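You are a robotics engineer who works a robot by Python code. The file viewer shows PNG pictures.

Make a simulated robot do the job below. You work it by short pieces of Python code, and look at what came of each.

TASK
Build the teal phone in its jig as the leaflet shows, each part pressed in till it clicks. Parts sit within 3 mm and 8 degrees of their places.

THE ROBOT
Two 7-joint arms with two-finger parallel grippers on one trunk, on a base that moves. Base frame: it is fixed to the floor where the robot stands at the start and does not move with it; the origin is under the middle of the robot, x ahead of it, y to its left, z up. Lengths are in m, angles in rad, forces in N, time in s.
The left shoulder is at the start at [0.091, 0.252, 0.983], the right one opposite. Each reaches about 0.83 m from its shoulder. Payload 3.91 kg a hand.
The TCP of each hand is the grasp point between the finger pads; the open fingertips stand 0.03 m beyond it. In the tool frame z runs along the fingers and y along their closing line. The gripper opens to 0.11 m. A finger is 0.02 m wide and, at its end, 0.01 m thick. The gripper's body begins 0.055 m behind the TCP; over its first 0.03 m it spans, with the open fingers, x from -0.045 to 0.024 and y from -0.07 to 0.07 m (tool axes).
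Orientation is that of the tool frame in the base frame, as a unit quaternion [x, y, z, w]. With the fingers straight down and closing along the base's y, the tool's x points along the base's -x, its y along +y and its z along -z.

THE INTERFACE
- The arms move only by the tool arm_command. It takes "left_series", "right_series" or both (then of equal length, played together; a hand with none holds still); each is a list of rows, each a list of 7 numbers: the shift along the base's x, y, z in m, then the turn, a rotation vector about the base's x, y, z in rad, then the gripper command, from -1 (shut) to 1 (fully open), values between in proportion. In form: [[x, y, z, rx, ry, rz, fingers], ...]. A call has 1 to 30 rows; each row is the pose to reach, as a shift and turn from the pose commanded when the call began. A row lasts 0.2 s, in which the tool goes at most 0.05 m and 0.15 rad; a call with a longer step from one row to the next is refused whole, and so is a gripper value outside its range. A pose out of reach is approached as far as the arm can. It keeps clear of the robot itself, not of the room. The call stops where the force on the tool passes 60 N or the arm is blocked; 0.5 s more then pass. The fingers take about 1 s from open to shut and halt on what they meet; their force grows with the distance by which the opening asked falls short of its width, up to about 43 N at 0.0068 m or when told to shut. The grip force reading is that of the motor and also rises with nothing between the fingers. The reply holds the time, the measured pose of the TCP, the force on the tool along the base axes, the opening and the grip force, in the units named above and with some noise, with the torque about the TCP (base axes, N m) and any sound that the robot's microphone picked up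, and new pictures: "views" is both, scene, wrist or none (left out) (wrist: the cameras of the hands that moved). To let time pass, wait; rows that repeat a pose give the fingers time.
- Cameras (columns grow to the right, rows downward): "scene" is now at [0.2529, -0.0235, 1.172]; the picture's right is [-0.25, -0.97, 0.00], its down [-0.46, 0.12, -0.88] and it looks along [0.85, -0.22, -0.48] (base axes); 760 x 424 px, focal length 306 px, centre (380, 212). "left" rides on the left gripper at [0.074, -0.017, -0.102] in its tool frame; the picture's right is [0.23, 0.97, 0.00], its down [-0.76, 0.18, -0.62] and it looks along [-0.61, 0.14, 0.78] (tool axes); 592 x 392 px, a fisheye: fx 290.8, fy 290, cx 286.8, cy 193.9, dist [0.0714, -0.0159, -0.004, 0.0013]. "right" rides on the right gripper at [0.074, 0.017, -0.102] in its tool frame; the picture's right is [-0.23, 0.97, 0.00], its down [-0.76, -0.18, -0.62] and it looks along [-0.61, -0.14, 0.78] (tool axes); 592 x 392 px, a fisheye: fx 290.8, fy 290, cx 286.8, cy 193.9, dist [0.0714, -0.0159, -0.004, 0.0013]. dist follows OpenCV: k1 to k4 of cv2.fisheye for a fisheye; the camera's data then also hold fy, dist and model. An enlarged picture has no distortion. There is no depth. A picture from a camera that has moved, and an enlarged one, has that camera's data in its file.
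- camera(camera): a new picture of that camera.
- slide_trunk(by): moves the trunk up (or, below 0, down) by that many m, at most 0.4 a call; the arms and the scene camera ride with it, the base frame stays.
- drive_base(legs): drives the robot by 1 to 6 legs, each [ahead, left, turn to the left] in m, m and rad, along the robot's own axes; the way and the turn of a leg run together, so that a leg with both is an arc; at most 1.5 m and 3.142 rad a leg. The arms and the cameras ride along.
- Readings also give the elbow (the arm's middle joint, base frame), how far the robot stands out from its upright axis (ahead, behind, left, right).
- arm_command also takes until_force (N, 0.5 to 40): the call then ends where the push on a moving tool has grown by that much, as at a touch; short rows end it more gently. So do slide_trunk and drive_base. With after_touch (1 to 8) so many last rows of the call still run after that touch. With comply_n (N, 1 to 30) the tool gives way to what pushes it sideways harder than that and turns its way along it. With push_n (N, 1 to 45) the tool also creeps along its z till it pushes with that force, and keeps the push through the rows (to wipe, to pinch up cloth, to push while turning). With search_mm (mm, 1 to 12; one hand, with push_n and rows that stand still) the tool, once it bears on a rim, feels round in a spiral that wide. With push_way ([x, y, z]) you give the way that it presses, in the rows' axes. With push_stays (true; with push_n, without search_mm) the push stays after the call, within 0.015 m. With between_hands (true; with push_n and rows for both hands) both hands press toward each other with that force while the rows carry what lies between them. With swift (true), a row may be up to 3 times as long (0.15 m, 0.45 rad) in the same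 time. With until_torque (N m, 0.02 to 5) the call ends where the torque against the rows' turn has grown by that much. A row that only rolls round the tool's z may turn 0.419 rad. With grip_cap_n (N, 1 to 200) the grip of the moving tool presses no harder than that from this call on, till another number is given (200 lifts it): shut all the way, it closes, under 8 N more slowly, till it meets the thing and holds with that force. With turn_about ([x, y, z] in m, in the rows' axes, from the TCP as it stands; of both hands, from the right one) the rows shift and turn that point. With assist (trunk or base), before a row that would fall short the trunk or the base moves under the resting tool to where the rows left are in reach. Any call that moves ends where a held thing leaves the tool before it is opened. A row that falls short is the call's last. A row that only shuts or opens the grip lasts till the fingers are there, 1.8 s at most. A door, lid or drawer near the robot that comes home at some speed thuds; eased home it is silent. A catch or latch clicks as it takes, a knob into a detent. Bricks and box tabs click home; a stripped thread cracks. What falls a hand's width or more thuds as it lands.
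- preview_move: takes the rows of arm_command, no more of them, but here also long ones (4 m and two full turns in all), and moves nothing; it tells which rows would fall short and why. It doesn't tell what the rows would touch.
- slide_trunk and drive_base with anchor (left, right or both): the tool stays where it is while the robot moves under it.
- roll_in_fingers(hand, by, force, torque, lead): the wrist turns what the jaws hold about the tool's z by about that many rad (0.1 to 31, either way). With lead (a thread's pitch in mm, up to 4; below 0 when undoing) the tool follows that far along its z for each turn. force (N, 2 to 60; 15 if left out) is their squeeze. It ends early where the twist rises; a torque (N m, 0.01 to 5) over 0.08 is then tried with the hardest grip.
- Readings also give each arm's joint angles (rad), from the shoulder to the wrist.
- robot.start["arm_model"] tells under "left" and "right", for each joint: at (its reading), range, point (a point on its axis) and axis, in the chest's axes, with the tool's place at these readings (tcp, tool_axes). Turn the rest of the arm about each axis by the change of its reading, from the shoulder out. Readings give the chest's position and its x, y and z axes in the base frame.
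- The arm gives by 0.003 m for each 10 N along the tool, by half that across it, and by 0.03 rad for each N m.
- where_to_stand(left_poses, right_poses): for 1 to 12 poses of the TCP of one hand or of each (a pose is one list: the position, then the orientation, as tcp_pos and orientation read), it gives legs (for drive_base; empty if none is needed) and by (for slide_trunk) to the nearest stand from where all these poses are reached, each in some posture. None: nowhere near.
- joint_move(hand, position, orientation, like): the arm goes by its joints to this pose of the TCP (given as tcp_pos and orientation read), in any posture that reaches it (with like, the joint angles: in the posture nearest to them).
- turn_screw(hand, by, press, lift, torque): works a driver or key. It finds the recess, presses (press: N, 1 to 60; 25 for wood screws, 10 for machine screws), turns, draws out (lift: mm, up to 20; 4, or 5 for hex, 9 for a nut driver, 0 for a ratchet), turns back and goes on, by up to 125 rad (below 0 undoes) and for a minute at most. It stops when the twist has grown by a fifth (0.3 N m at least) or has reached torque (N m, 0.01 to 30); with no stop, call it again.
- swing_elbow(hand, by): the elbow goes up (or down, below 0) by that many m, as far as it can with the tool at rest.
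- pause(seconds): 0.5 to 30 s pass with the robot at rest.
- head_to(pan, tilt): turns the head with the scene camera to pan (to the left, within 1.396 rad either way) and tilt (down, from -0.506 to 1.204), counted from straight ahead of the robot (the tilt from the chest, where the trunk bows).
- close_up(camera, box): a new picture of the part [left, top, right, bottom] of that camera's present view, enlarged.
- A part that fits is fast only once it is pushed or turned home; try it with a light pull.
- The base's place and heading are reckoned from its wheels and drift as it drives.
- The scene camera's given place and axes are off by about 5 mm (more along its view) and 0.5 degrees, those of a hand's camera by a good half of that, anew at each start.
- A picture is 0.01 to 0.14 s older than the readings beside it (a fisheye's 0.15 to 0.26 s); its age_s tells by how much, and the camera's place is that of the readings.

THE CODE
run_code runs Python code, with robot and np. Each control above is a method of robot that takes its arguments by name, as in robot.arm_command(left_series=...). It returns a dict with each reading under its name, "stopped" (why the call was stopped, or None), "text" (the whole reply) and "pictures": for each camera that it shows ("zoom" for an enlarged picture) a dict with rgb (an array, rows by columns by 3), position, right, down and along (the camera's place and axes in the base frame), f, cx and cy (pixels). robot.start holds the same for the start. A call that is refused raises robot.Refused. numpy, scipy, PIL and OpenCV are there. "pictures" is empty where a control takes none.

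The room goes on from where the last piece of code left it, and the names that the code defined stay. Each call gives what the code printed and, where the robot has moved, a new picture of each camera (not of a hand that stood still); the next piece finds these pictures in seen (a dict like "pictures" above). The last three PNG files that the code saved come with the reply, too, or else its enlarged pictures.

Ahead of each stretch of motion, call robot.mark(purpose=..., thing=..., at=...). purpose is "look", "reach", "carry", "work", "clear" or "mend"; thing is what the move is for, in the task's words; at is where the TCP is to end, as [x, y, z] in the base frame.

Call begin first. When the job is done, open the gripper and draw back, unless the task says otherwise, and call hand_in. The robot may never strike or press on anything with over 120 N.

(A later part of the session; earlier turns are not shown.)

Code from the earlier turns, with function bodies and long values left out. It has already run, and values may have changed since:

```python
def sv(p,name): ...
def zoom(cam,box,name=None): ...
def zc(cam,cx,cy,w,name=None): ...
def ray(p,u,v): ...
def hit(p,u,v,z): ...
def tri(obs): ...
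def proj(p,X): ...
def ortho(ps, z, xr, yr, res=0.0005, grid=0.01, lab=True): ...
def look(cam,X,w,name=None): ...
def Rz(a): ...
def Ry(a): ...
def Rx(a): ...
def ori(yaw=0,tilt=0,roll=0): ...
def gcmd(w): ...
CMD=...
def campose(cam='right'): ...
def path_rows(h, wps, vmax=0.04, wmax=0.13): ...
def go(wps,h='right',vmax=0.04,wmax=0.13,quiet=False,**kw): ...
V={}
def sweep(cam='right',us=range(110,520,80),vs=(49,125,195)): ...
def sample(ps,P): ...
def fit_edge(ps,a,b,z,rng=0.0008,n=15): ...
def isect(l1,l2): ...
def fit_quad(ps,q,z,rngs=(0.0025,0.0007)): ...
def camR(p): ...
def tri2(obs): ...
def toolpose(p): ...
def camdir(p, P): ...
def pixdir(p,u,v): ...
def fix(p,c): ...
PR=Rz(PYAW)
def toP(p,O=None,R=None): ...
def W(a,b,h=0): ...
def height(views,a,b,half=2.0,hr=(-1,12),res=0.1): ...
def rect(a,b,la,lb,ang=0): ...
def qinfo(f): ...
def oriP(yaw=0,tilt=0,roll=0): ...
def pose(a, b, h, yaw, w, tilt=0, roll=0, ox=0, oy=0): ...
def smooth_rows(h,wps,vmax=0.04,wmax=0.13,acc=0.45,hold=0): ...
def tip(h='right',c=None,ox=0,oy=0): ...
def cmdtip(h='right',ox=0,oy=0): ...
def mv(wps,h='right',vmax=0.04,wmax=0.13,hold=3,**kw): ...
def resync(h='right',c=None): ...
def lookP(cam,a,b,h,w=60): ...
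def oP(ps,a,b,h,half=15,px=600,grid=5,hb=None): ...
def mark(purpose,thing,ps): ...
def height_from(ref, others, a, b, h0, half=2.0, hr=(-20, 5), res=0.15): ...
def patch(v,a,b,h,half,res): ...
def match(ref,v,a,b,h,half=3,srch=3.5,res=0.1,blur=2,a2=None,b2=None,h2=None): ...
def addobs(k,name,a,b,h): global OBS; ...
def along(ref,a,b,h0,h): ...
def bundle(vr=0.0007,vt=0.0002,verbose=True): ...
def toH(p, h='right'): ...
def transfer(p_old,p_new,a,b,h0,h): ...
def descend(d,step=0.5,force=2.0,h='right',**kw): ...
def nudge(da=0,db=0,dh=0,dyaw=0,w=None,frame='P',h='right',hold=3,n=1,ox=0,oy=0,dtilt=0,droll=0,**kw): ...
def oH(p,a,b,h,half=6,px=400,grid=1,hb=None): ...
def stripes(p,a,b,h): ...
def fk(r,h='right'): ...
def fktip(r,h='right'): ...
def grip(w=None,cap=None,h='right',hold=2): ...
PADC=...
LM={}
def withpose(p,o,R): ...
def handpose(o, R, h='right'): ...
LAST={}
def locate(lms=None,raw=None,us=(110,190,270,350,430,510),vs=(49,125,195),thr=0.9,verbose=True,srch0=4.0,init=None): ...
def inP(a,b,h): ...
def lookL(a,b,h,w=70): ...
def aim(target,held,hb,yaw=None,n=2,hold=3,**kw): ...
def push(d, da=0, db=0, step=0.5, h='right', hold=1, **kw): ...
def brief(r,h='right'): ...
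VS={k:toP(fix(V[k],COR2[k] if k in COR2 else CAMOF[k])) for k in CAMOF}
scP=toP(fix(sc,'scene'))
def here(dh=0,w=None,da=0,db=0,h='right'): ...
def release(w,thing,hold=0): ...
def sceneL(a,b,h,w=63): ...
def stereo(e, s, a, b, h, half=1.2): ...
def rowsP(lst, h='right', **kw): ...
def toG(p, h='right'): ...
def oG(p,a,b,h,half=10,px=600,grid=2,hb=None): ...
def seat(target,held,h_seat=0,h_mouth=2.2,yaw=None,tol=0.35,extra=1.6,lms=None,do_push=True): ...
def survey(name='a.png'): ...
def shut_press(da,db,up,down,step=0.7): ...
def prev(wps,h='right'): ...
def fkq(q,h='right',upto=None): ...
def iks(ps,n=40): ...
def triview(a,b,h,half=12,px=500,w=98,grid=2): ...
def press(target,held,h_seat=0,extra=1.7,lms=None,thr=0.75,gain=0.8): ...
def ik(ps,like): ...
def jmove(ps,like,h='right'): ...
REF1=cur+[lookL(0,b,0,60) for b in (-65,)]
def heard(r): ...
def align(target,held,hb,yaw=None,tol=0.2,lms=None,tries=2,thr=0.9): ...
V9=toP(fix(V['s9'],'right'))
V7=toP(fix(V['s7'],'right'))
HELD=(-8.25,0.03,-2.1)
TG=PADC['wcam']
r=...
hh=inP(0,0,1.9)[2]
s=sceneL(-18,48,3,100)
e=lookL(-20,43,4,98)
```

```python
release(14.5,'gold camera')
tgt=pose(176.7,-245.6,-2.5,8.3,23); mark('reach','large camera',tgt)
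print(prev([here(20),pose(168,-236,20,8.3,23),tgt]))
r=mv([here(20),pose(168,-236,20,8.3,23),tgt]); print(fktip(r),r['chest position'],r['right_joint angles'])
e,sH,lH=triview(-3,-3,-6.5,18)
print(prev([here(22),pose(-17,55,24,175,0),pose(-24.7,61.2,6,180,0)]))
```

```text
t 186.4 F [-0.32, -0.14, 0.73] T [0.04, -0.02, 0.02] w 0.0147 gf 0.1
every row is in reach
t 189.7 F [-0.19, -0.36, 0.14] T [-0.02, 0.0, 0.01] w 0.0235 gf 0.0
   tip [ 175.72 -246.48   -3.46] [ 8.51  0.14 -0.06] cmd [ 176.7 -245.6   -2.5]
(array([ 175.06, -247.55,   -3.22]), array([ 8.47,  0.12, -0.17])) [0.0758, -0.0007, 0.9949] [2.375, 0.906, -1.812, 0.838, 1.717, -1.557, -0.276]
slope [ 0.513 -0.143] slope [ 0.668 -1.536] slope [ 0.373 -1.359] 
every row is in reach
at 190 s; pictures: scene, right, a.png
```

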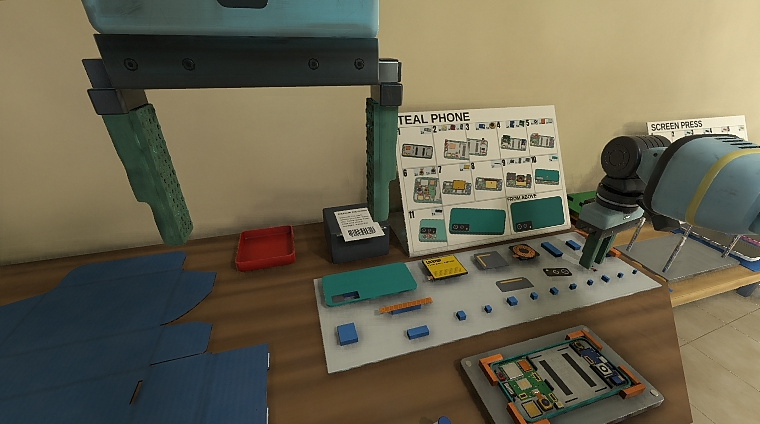

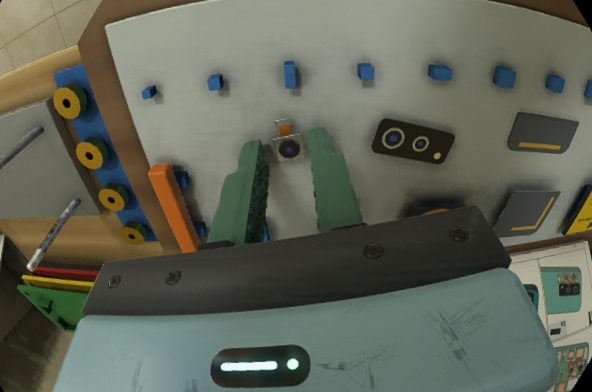

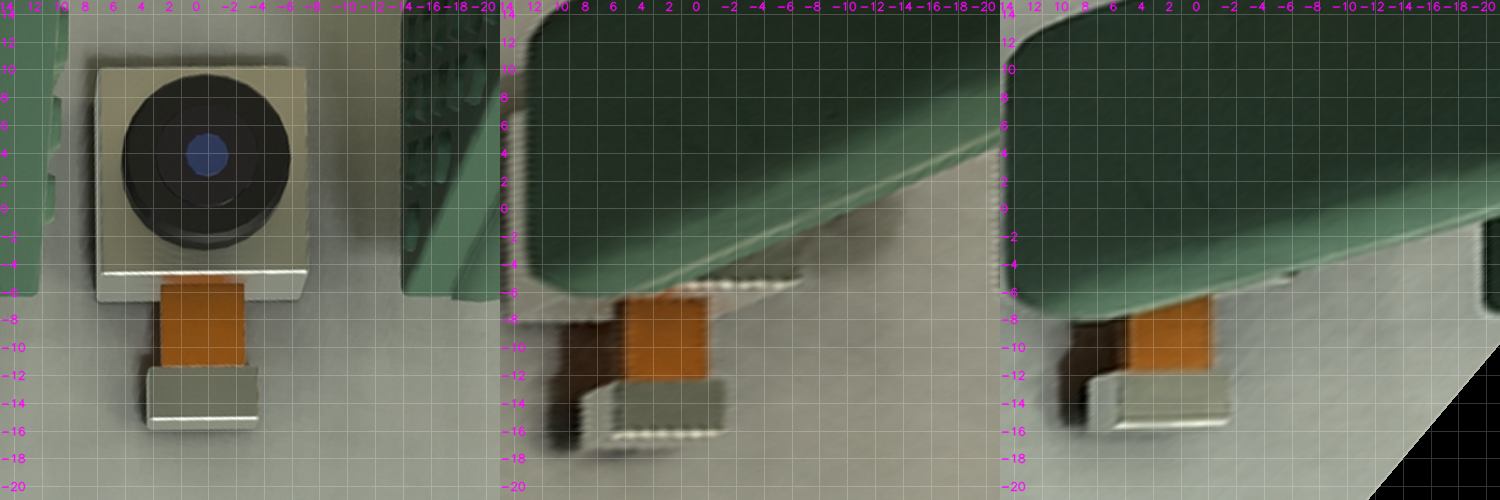

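```python
V['s11']=sweep(us=(410,490,543),vs=(125,195))
r=nudge(1.0,0.45,-6.7,frame='H',dyaw=0.3,n=3,hold=2)
r=grip(None,6,hold=2)
e,sH,lH=triview(-3,-3,1.5,15); print(fktip(r),r['chest position'])
if r['right_grasp_force']>2 and r['right_grip_width']>0.014:
    tgt=pose(-24.73,61.24+1.0,12,180,0,ox=-1); mark('carry','large camera',tgt)
    r=mv([here(24),pose(-17,55,24,172,0),tgt],wmax=0.145); print(r['chest position'])
    for i in range(4): LM.pop('mcam%d'%i)
    cur=locate(thr=0.85)
    hh=inP(0,0,1.5)[2]; s=sceneL(-18,58,3,100); e=lookL(-20,61,9,98)
    sv(np.hstack([oP(e,-20,61,hh,16,700,2),oP(s,-20,61,hh,16,700,2)]),'b.png'); print(hh)
```

```text
t 190.8 F [-0.32, 0.38, 0.32] T [0.02, -0.02, 0.0] w 0.0235 gf 0.0
   tip [ 176.16 -245.92   -9.56] [ 8.52  0.16 -0.17] cmd [ 177.62 -245.01   -9.2 ]
t 192.2 F [-0.03, 0.07, -0.05] T [0.01, 0.01, 0.0] w 0.0147 gf 5.2
slope [ 0.543 -0.152] slope [ 0.671 -1.538] slope [ 0.375 -1.36 ] 
(array([ 176.92, -246.22,   -9.25]), array([ 8.5 ,  0.06, -0.14])) [0.0758, -0.0007, 0.9949]
t 197.7 F [-0.28, 0.14, 0.02] T [0.02, 0.01, -0.01] w 0.0147 gf 4.9
   tip [-22.98  61.8   11.84] [-179.82   -0.03   -0.02] cmd [-23.73  62.24  12.  ]
[0.0735, 0.0001, 0.9963]
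located 21 med err 0.06 max 0.26 tip [-23.71  59.83  11.63] [-179.78   -0.26   -0.  ] tip-cmd [ 0.02 -2.41 -0.37]
scene shift [0.68 1.41] 4 5
13.12737133895185
at 198 s; pictures: scene, right, a.png, b.png
```

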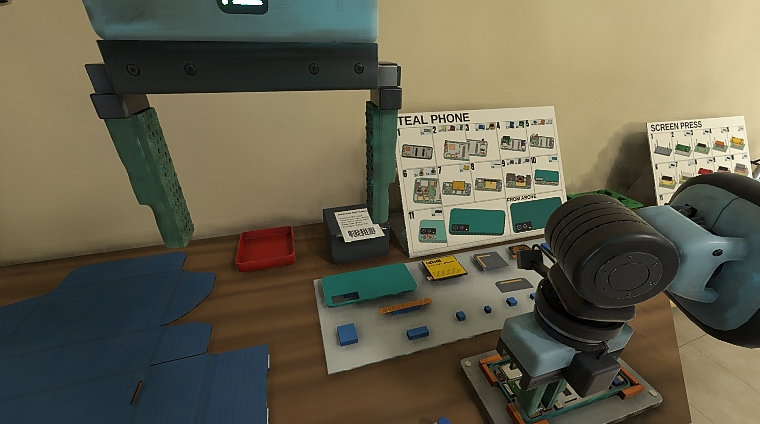

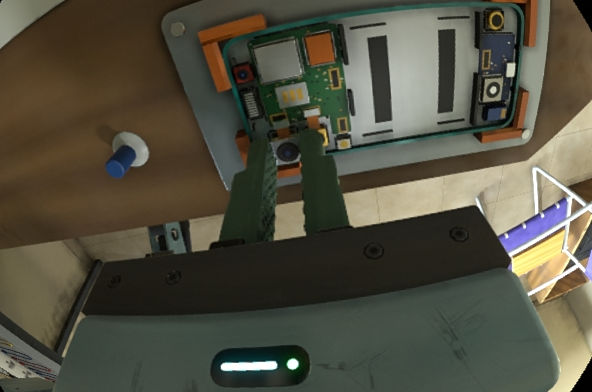

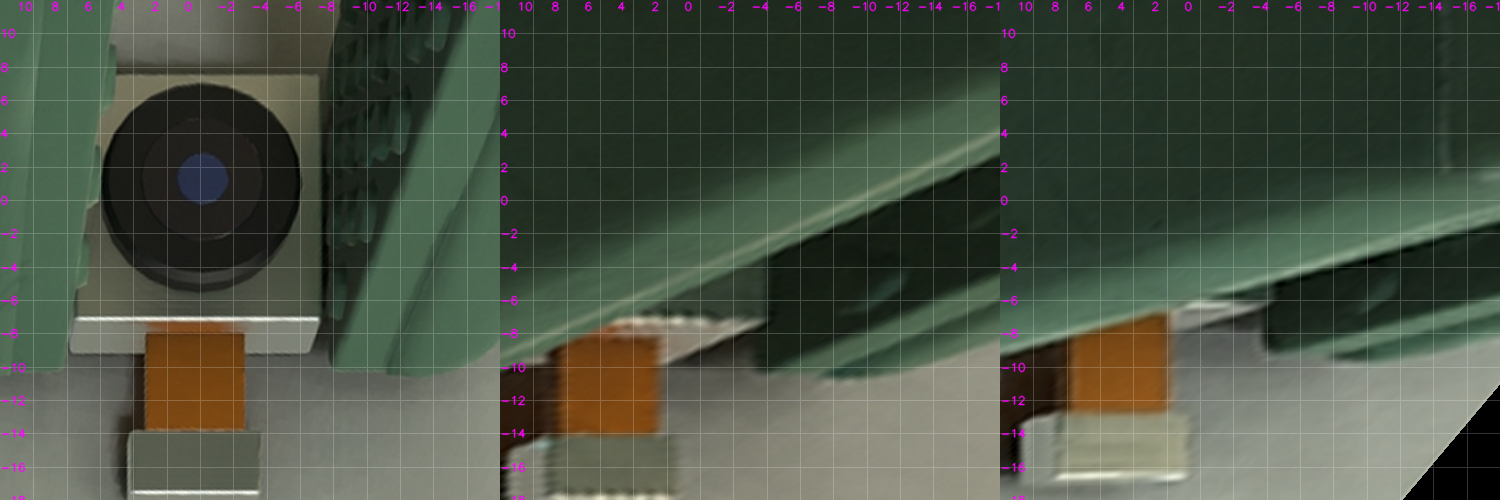

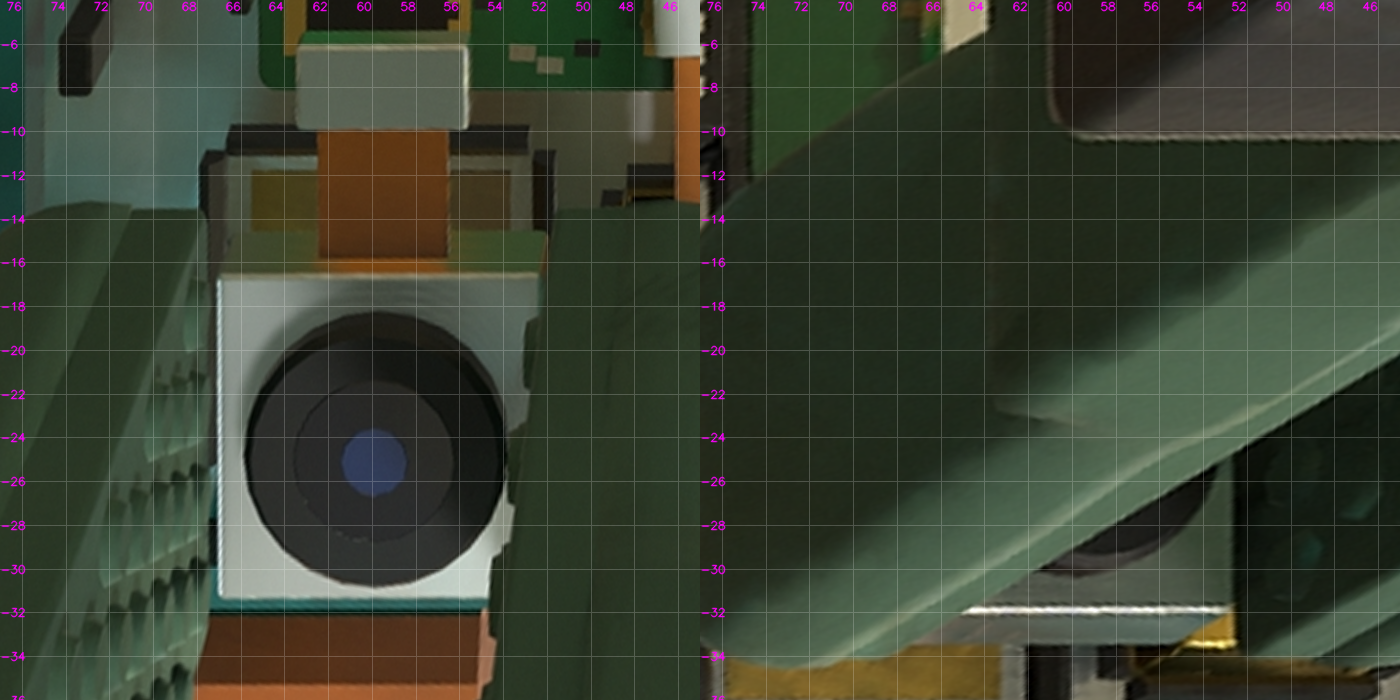

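```python
REF3=cur
HELD=(0.55,0,-3.1); TG=PADC['mcam']
ok=align(TG,HELD,3.4,tol=0.55,tries=3,thr=0.85)
if ok: grip(18.5,hold=3); locate(thr=0.85)
s=sceneL(-18,58,3,100); e=lookL(-20,61,5,98)
sv(np.hstack([oP(e,-20,61,5.4,16,600,2),oP(s,-20,61,5.4,16,600,2)]),'b.png')
T2=survey('a.png')
sv(np.hstack([oP(V7,243,45,0,42,700,5),oP(VS['S0'],243,45,0,42,700,5)]),'c.png')
```

```text
step [-0.45  1.41 -5.13] 0
t 198.8 F [0.43, -0.27, -0.4] T [0.02, -0.03, -0.02] w 0.0147 gf 4.9
   tip [-23.97  62.95   6.59] [-179.91   -0.15   -0.02] cmd [-24.18  63.65   6.87]
located 21 med err 0.061 max 0.26 tip [-24.3   62.42   6.83] [-179.9    -0.32   -0.08] tip-cmd [-0.12 -1.23 -0.04]
part [-24.86  62.42   3.73]
step [ 0.13 -1.18 -0.33] 0
t 199.7 F [0.48, 0.34, 0.87] T [0.02, 0.01, 0.01] w 0.0147 gf 5.1
   tip [-24.83  62.61   5.87] [-179.89    0.      0.05] cmd [-24.05  62.47   6.54]
located 21 med err 0.06 max 0.25 tip [-24.39  61.53   6.25] [-179.93   -0.29   -0.07] tip-cmd [-0.34 -0.94 -0.29]
part [-24.96  61.53   3.15]
t 200.7 F [-0.16, 0.42, 0.54] T [0.0, -0.02, -0.03] w 0.0184 gf 0.1
located 21 med err 0.056 max 0.36 tip [-24.77  61.74   6.21] [-179.94   -0.22   -0.03] tip-cmd [-0.72 -0.73 -0.33]
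scene shift [0.89 1.26] 3 3
at 201 s; pictures: scene, right, b.png, a.png, c.png
```

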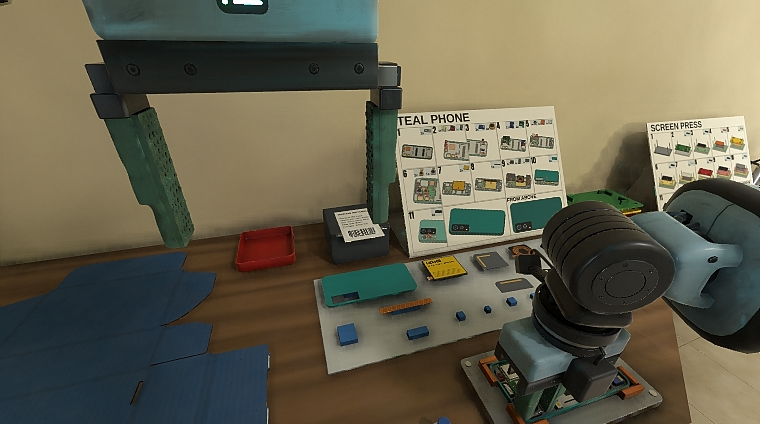

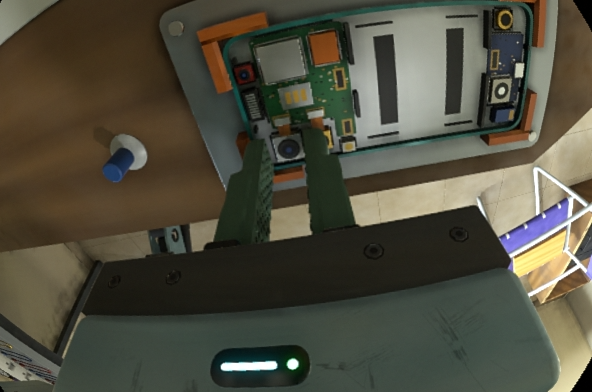

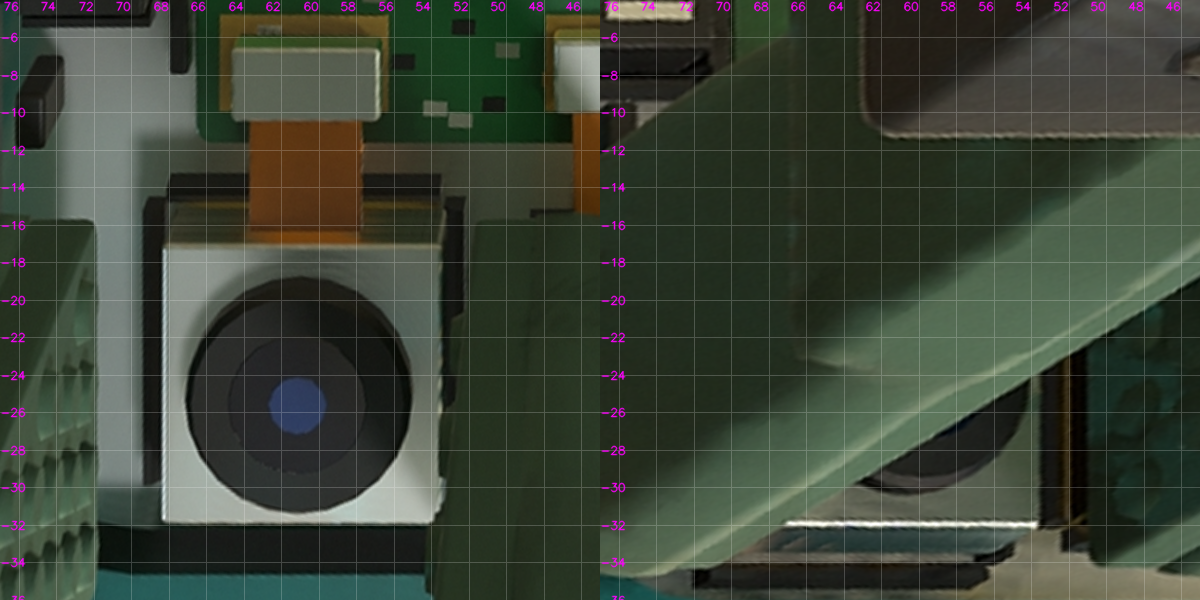

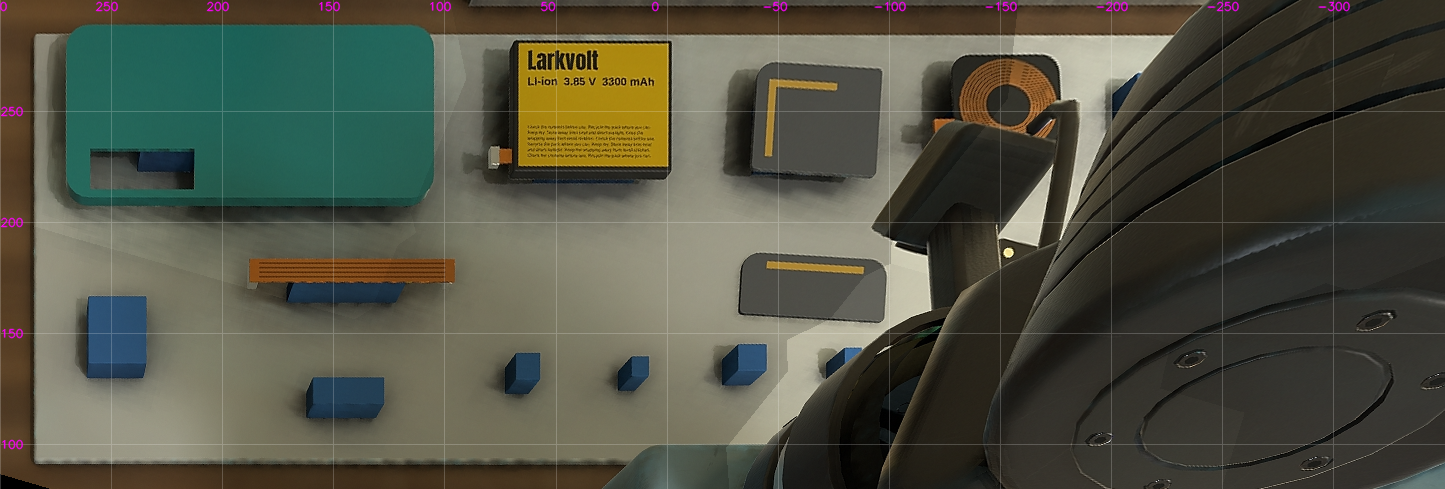

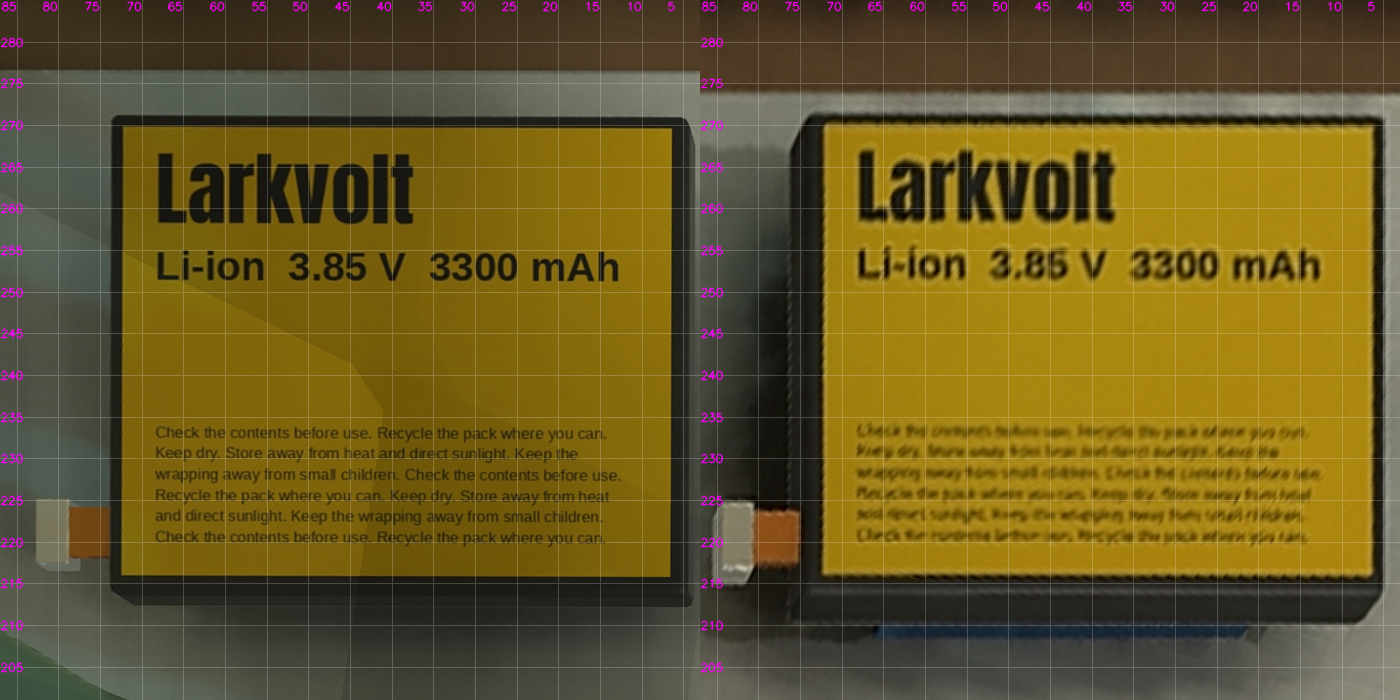

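```python
mark('work','large camera',pose(-24,62.5,6,180,0))
r=shut_press(0.3,1.0,2.5,2.3)
B0=hit(scP,571,228,-0.015); B1=hit(scP,409,256,-0.015); print(B0,B1)
o,d=ray(scP,555,106); t=(B0[1]-o[1])/d[1]; Tp=o+d*t; print(Tp,np.degrees(np.arctan2(Tp[0]-B0[0],Tp[2]-B0[2])))
print('printer',hit(scP,336,263,-0.015),hit(scP,388,255,-0.015))
B2=hit(scP,336,263,-0.015); o,d=ray(scP,331,238); print(o+d*(B2[0]-o[0])/d[0])
print(prev([here(20),pose(232,39,22,92,70),pose(243,39,6,90,70)]))
```

```text
t 204.2 F [-0.17, -0.12, 5.24] T [-0.03, 0.01, -0.01] w 0.0 gf 0.0
   > heard: snap
   fk [-25.17  63.49   6.73] [-179.87    0.03    0.13] cmd [-23.75  63.47   4.24]
[ 0.3068 -0.3366 -0.015 ] [ 0.3103  0.0848 -0.015 ]
[ 0.4545 -0.3366  0.2455] 29.55166883029678
printer [ 0.3291  0.2353 -0.015 ] [ 0.3257  0.126  -0.015 ]
[0.3291 0.2413 0.0465]
every row is in reach
at 204 s; pictures: scene, right
```

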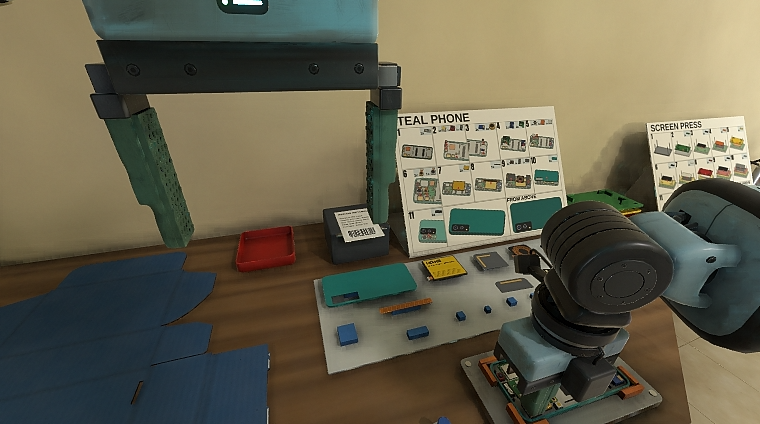

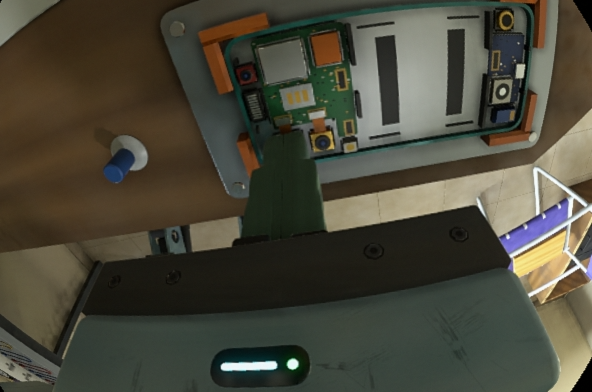

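```python
REF3=locate(thr=0.85)
sv(ortho(REF3,0.005,(-0.05,0.05),(-0.095,0.095),res=0.00014),'b.png')
tgt=pose(242.5,39.3,7,90,68); mark('reach','battery',tgt)
r=mv([here(20),pose(232,39,22,92,68),tgt],wmax=0.145); print(fktip(r),r['chest position'],r['right_joint angles'])
V['s12']=sweep(vs=(49,125,195))
hv=toH(V['s12'])
e,sH,lH=triview(0,-30,-6,14)
sv(oP(hv,0,0,-6,45,700,5),'c.png')
```

```text
located 22 med err 0.055 max 0.26 tip [-24.2   62.56   6.32] [-179.97   -0.22   -0.05] tip-cmd [-0.45 -0.91  2.08]
t 207.9 F [0.02, 0.05, -0.3] T [0.03, 0.0, 0.0] w 0.0685 gf 0.0
   tip [243.25  39.06   6.19] [89.9   0.    0.01] cmd [242.5  39.3   7. ]
(array([241.59,  39.39,   6.24]), array([89.87, -0.03,  0.06])) [0.0737, 0.0001, 0.9958] [2.372, 0.503, -1.775, 1.031, 1.758, -1.538, -1.105]
slope [ 0.536 -0.335] slope [-0.681 -1.177] slope [-0.615 -0.828]
at 208 s; pictures: scene, right, b.png, a.png, c.png
```

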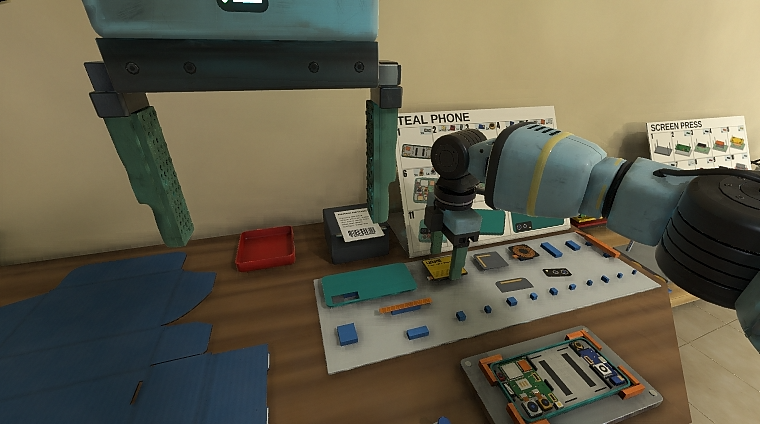

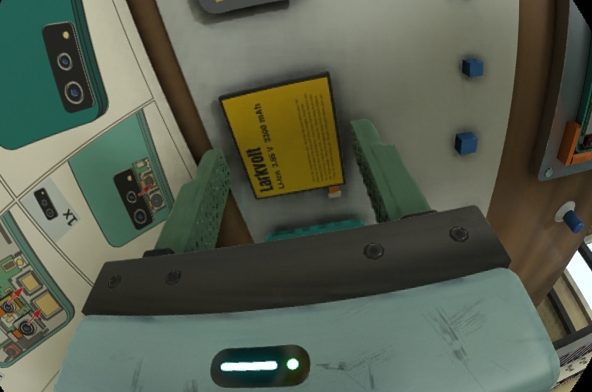

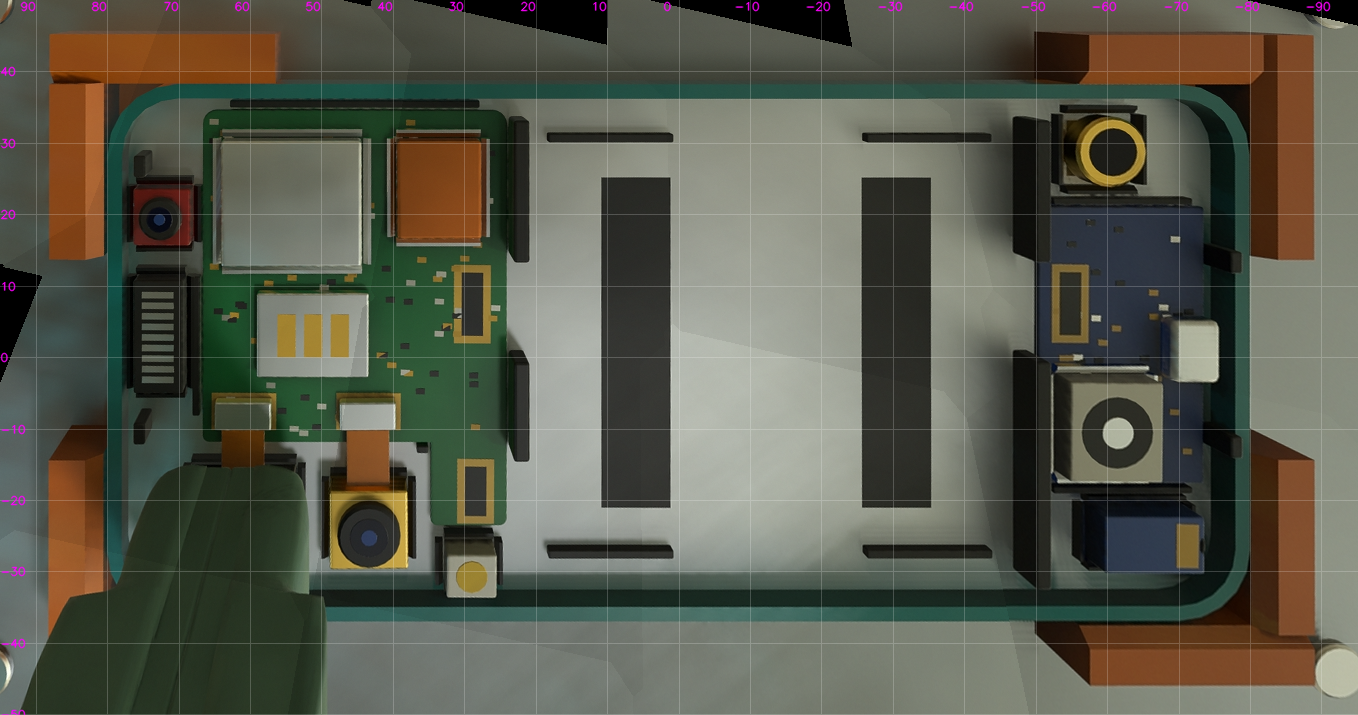

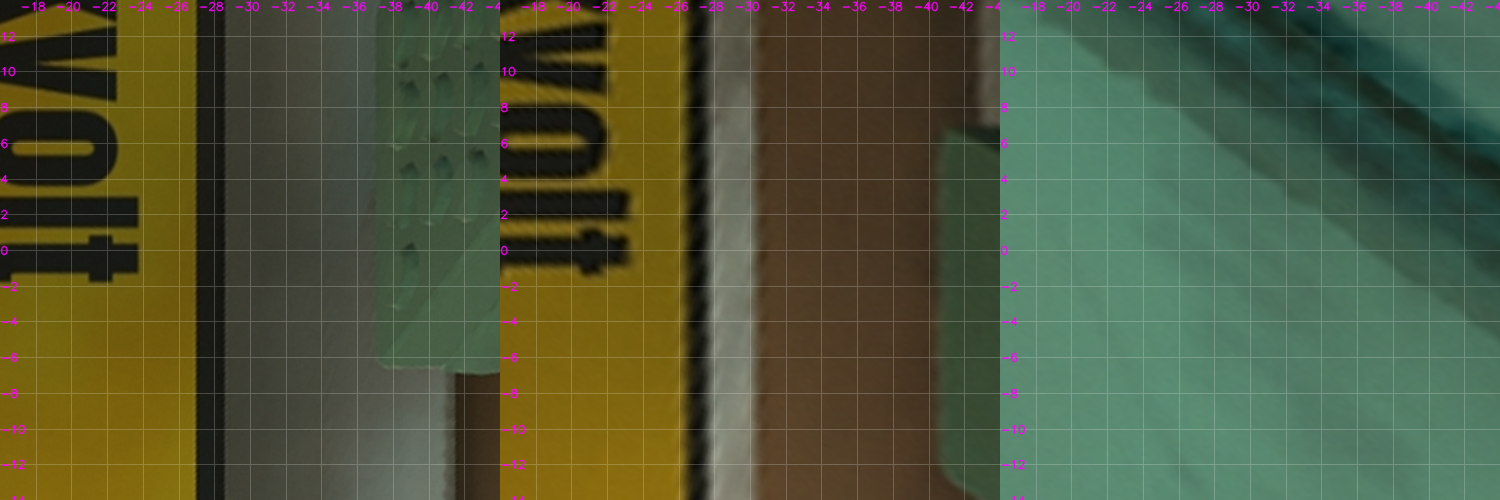

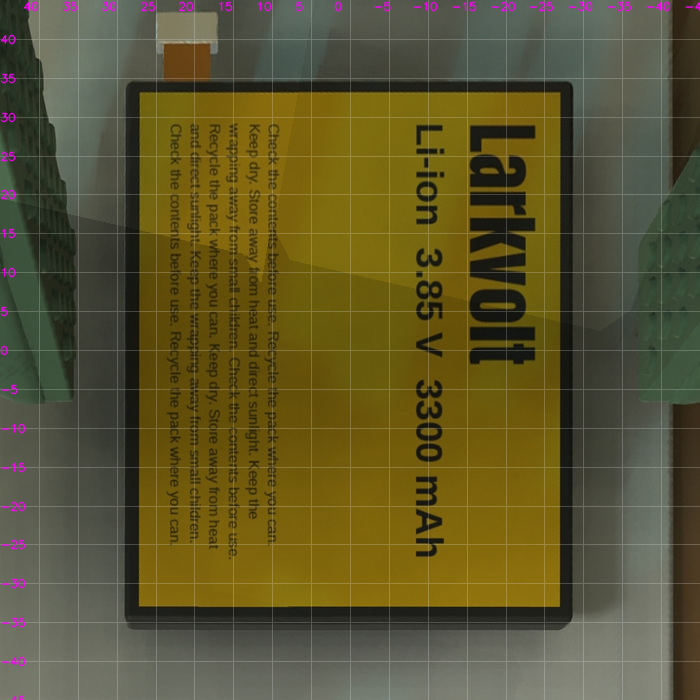

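```python
r=nudge(-0.3,0.1,-7.0,frame='H',n=3,hold=2)
r=grip(None,7.5,hold=2)
e,sH,lH=triview(0,-25,2,14); print(fktip(r),r['chest position'])
if r['right_grasp_force']>3 and r['right_grip_width']>0.055:
    tgt=pose(0.22,-14.5+1.0,14,90,0); mark('carry','battery',tgt)
    r=mv([here(24),pose(10,-11,24,90,0),tgt],vmax=0.035); print(r['chest position'])
    for n in ('b1','b2'):
        for i in range(4): LM.pop(n+str(i))
    LM['spk']=(REF3,-10.5,-61.7,4.7,3.0); LM['mot']=(REF1,28.34,-62,3.1,3.8); LM['sim0']=(REF3,2.3,54.8,2.7,3.6); LM['sim1']=(REF3,2.3,47.2,2.7,3.6)
    cur=locate(thr=0.85); print(LAST['used'])
    hh=inP(0,0,2)[2]; s=sceneL(0,0,3,150)
    f=fit_quad(cur,rect(*LAST['t'][:2],53.7,65.6),hh/1e3,(0.0012,0.0005)); print(f is not None and qinfo(f))
    sv(np.hstack([oP(cur,0,-10,hh,42,700,5),oP(s,0,-10,hh,42,700,5)]),'b.png'); print(hh)
```

```text
t 209.0 F [-0.34, 0.43, -0.07] T [0.01, 0.0, 0.02] w 0.0685 gf 0.0
   tip [242.99  38.03  -1.62] [89.95  0.07  0.07] cmd [242.4  39.    0. ]
t 210.8 F [-0.11, -0.25, 0.13] T [0.0, 0.01, 0.0] w 0.0573 gf 9.0
slope [ 0.568 -0.317] slope [-0.683 -1.159] slope [-0.617 -0.811] 
(array([240.91,  39.38,  -0.74]), array([89.89, -0.1 ,  0.04])) [0.0737, 0.0001, 0.9958]
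t 213.7 F [-0.08, 0.13, -0.68] T [0.0, 0.0, 0.03] w 0.0573 gf 9.4
   tip [ -1.18 -16.13  11.88] [89.96  0.08  0.05] cmd [  0.22 -13.5   14.  ]
[0.0756, 0.0011, 0.9956]
located 10 med err 0.065 max 0.3 tip [ -0.75 -15.87  13.06] [90.06  0.15  0.13] tip-cmd [-0.97 -2.37 -0.94]
{'pin1': np.float64(0.08), 'sub0': np.float64(0.02), 'sub1': np.float64(0.05), 'sub2': np.float64(0.11), 'sub3': np.float64(0.02), 'jk0': np.float64(0.12), 'jk1': np.float64(0.03), 'oc1': np.float64(0.3), 'spk': np.float64(0.04), 'mot': np.float64(0.15)}
scene shift [0.69 1.3 ] 1 1
False
15.063480481828007
at 214 s; pictures: scene, right, a.png, b.png
```

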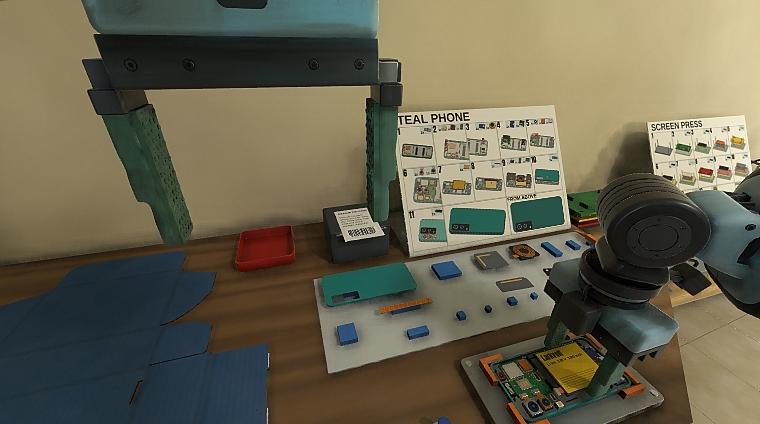

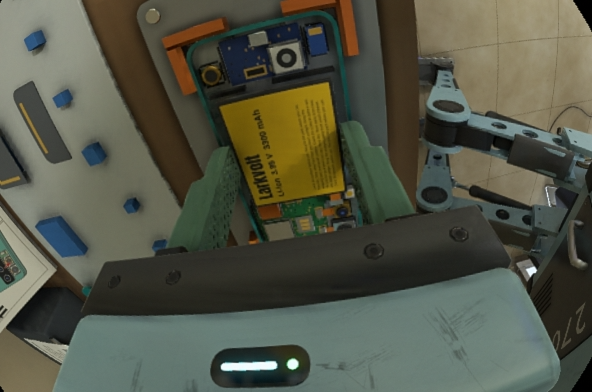

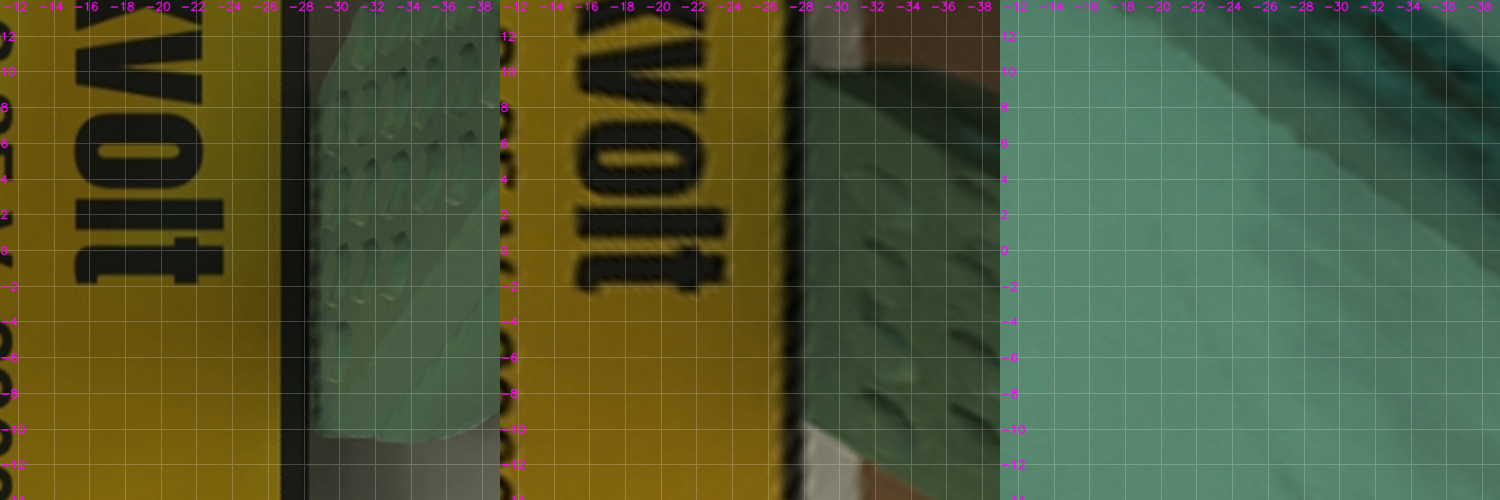

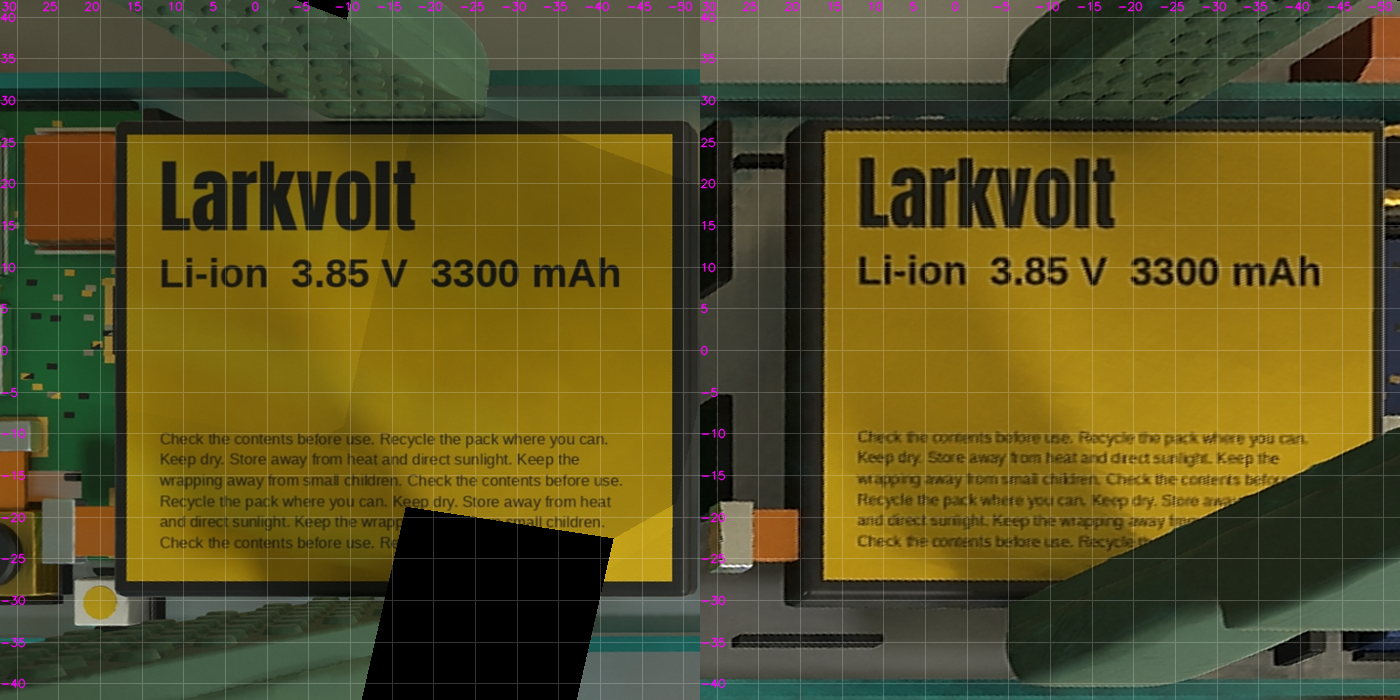

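```python
HELD=(-0.05,0.05,-2.8); TG=(0.25,-14.35)
ok=align(TG,HELD,2.0,tol=0.55,tries=3,thr=0.85)
if ok: grip(62,hold=3); locate(thr=0.85)
s=sceneL(0,0,3,150); cur=LAST['cur']+[lookL(-25,-30,6,98)]
sv(np.hstack([oP(cur,0,-10,6.2,42,700,5),oP(s,0,-10,6.2,42,700,5)]),'b.png')
f=fit_quad(cur,rect(*TG,53.7,65.6),6.2/1e3,(0.0012,0.0005)); print(f is not None and qinfo(f))
V8=toP(fix(V['s8'],'right')); print(V8[0]['position'])
sf=lookP('scene',172,145,-3,80); lf=lookP('left',172,145,-3,75)
sv(np.vstack([oP(v,170,145,-3.5,11,260,5,55) for v in (V8,V9,sf,lf)]),'a.png')
```

```text
step [ 1.06  1.58 -8.26] 0
t 214.8 F [-0.35, -0.53, -0.49] T [-0.05, 0.01, -0.02] w 0.0573 gf 9.3
   tip [  1.12 -14.31   4.55] [89.96  0.11  0.01] cmd [  1.28 -11.92   5.74]
located 10 med err 0.037 max 0.06 tip [  0.71 -14.22   5.1 ] [89.9   0.2  -0.04] tip-cmd [-0.57 -2.3  -0.64]
part [  0.66 -14.28   2.3 ]
t 216.0 F [-0.04, -0.1, -0.11] T [-0.01, -0.03, 0.01] w 0.0623 gf 0.1
located 11 med err 0.041 max 0.09 tip [  0.7  -14.21   5.12] [89.94  0.21  0.15] tip-cmd [-0.58 -2.29 -0.62]
scene shift [0.78 1.33] 1 2
False
[0.067  0.2757 0.1383]
at 216 s; pictures: scene, right, b.png, a.png
```

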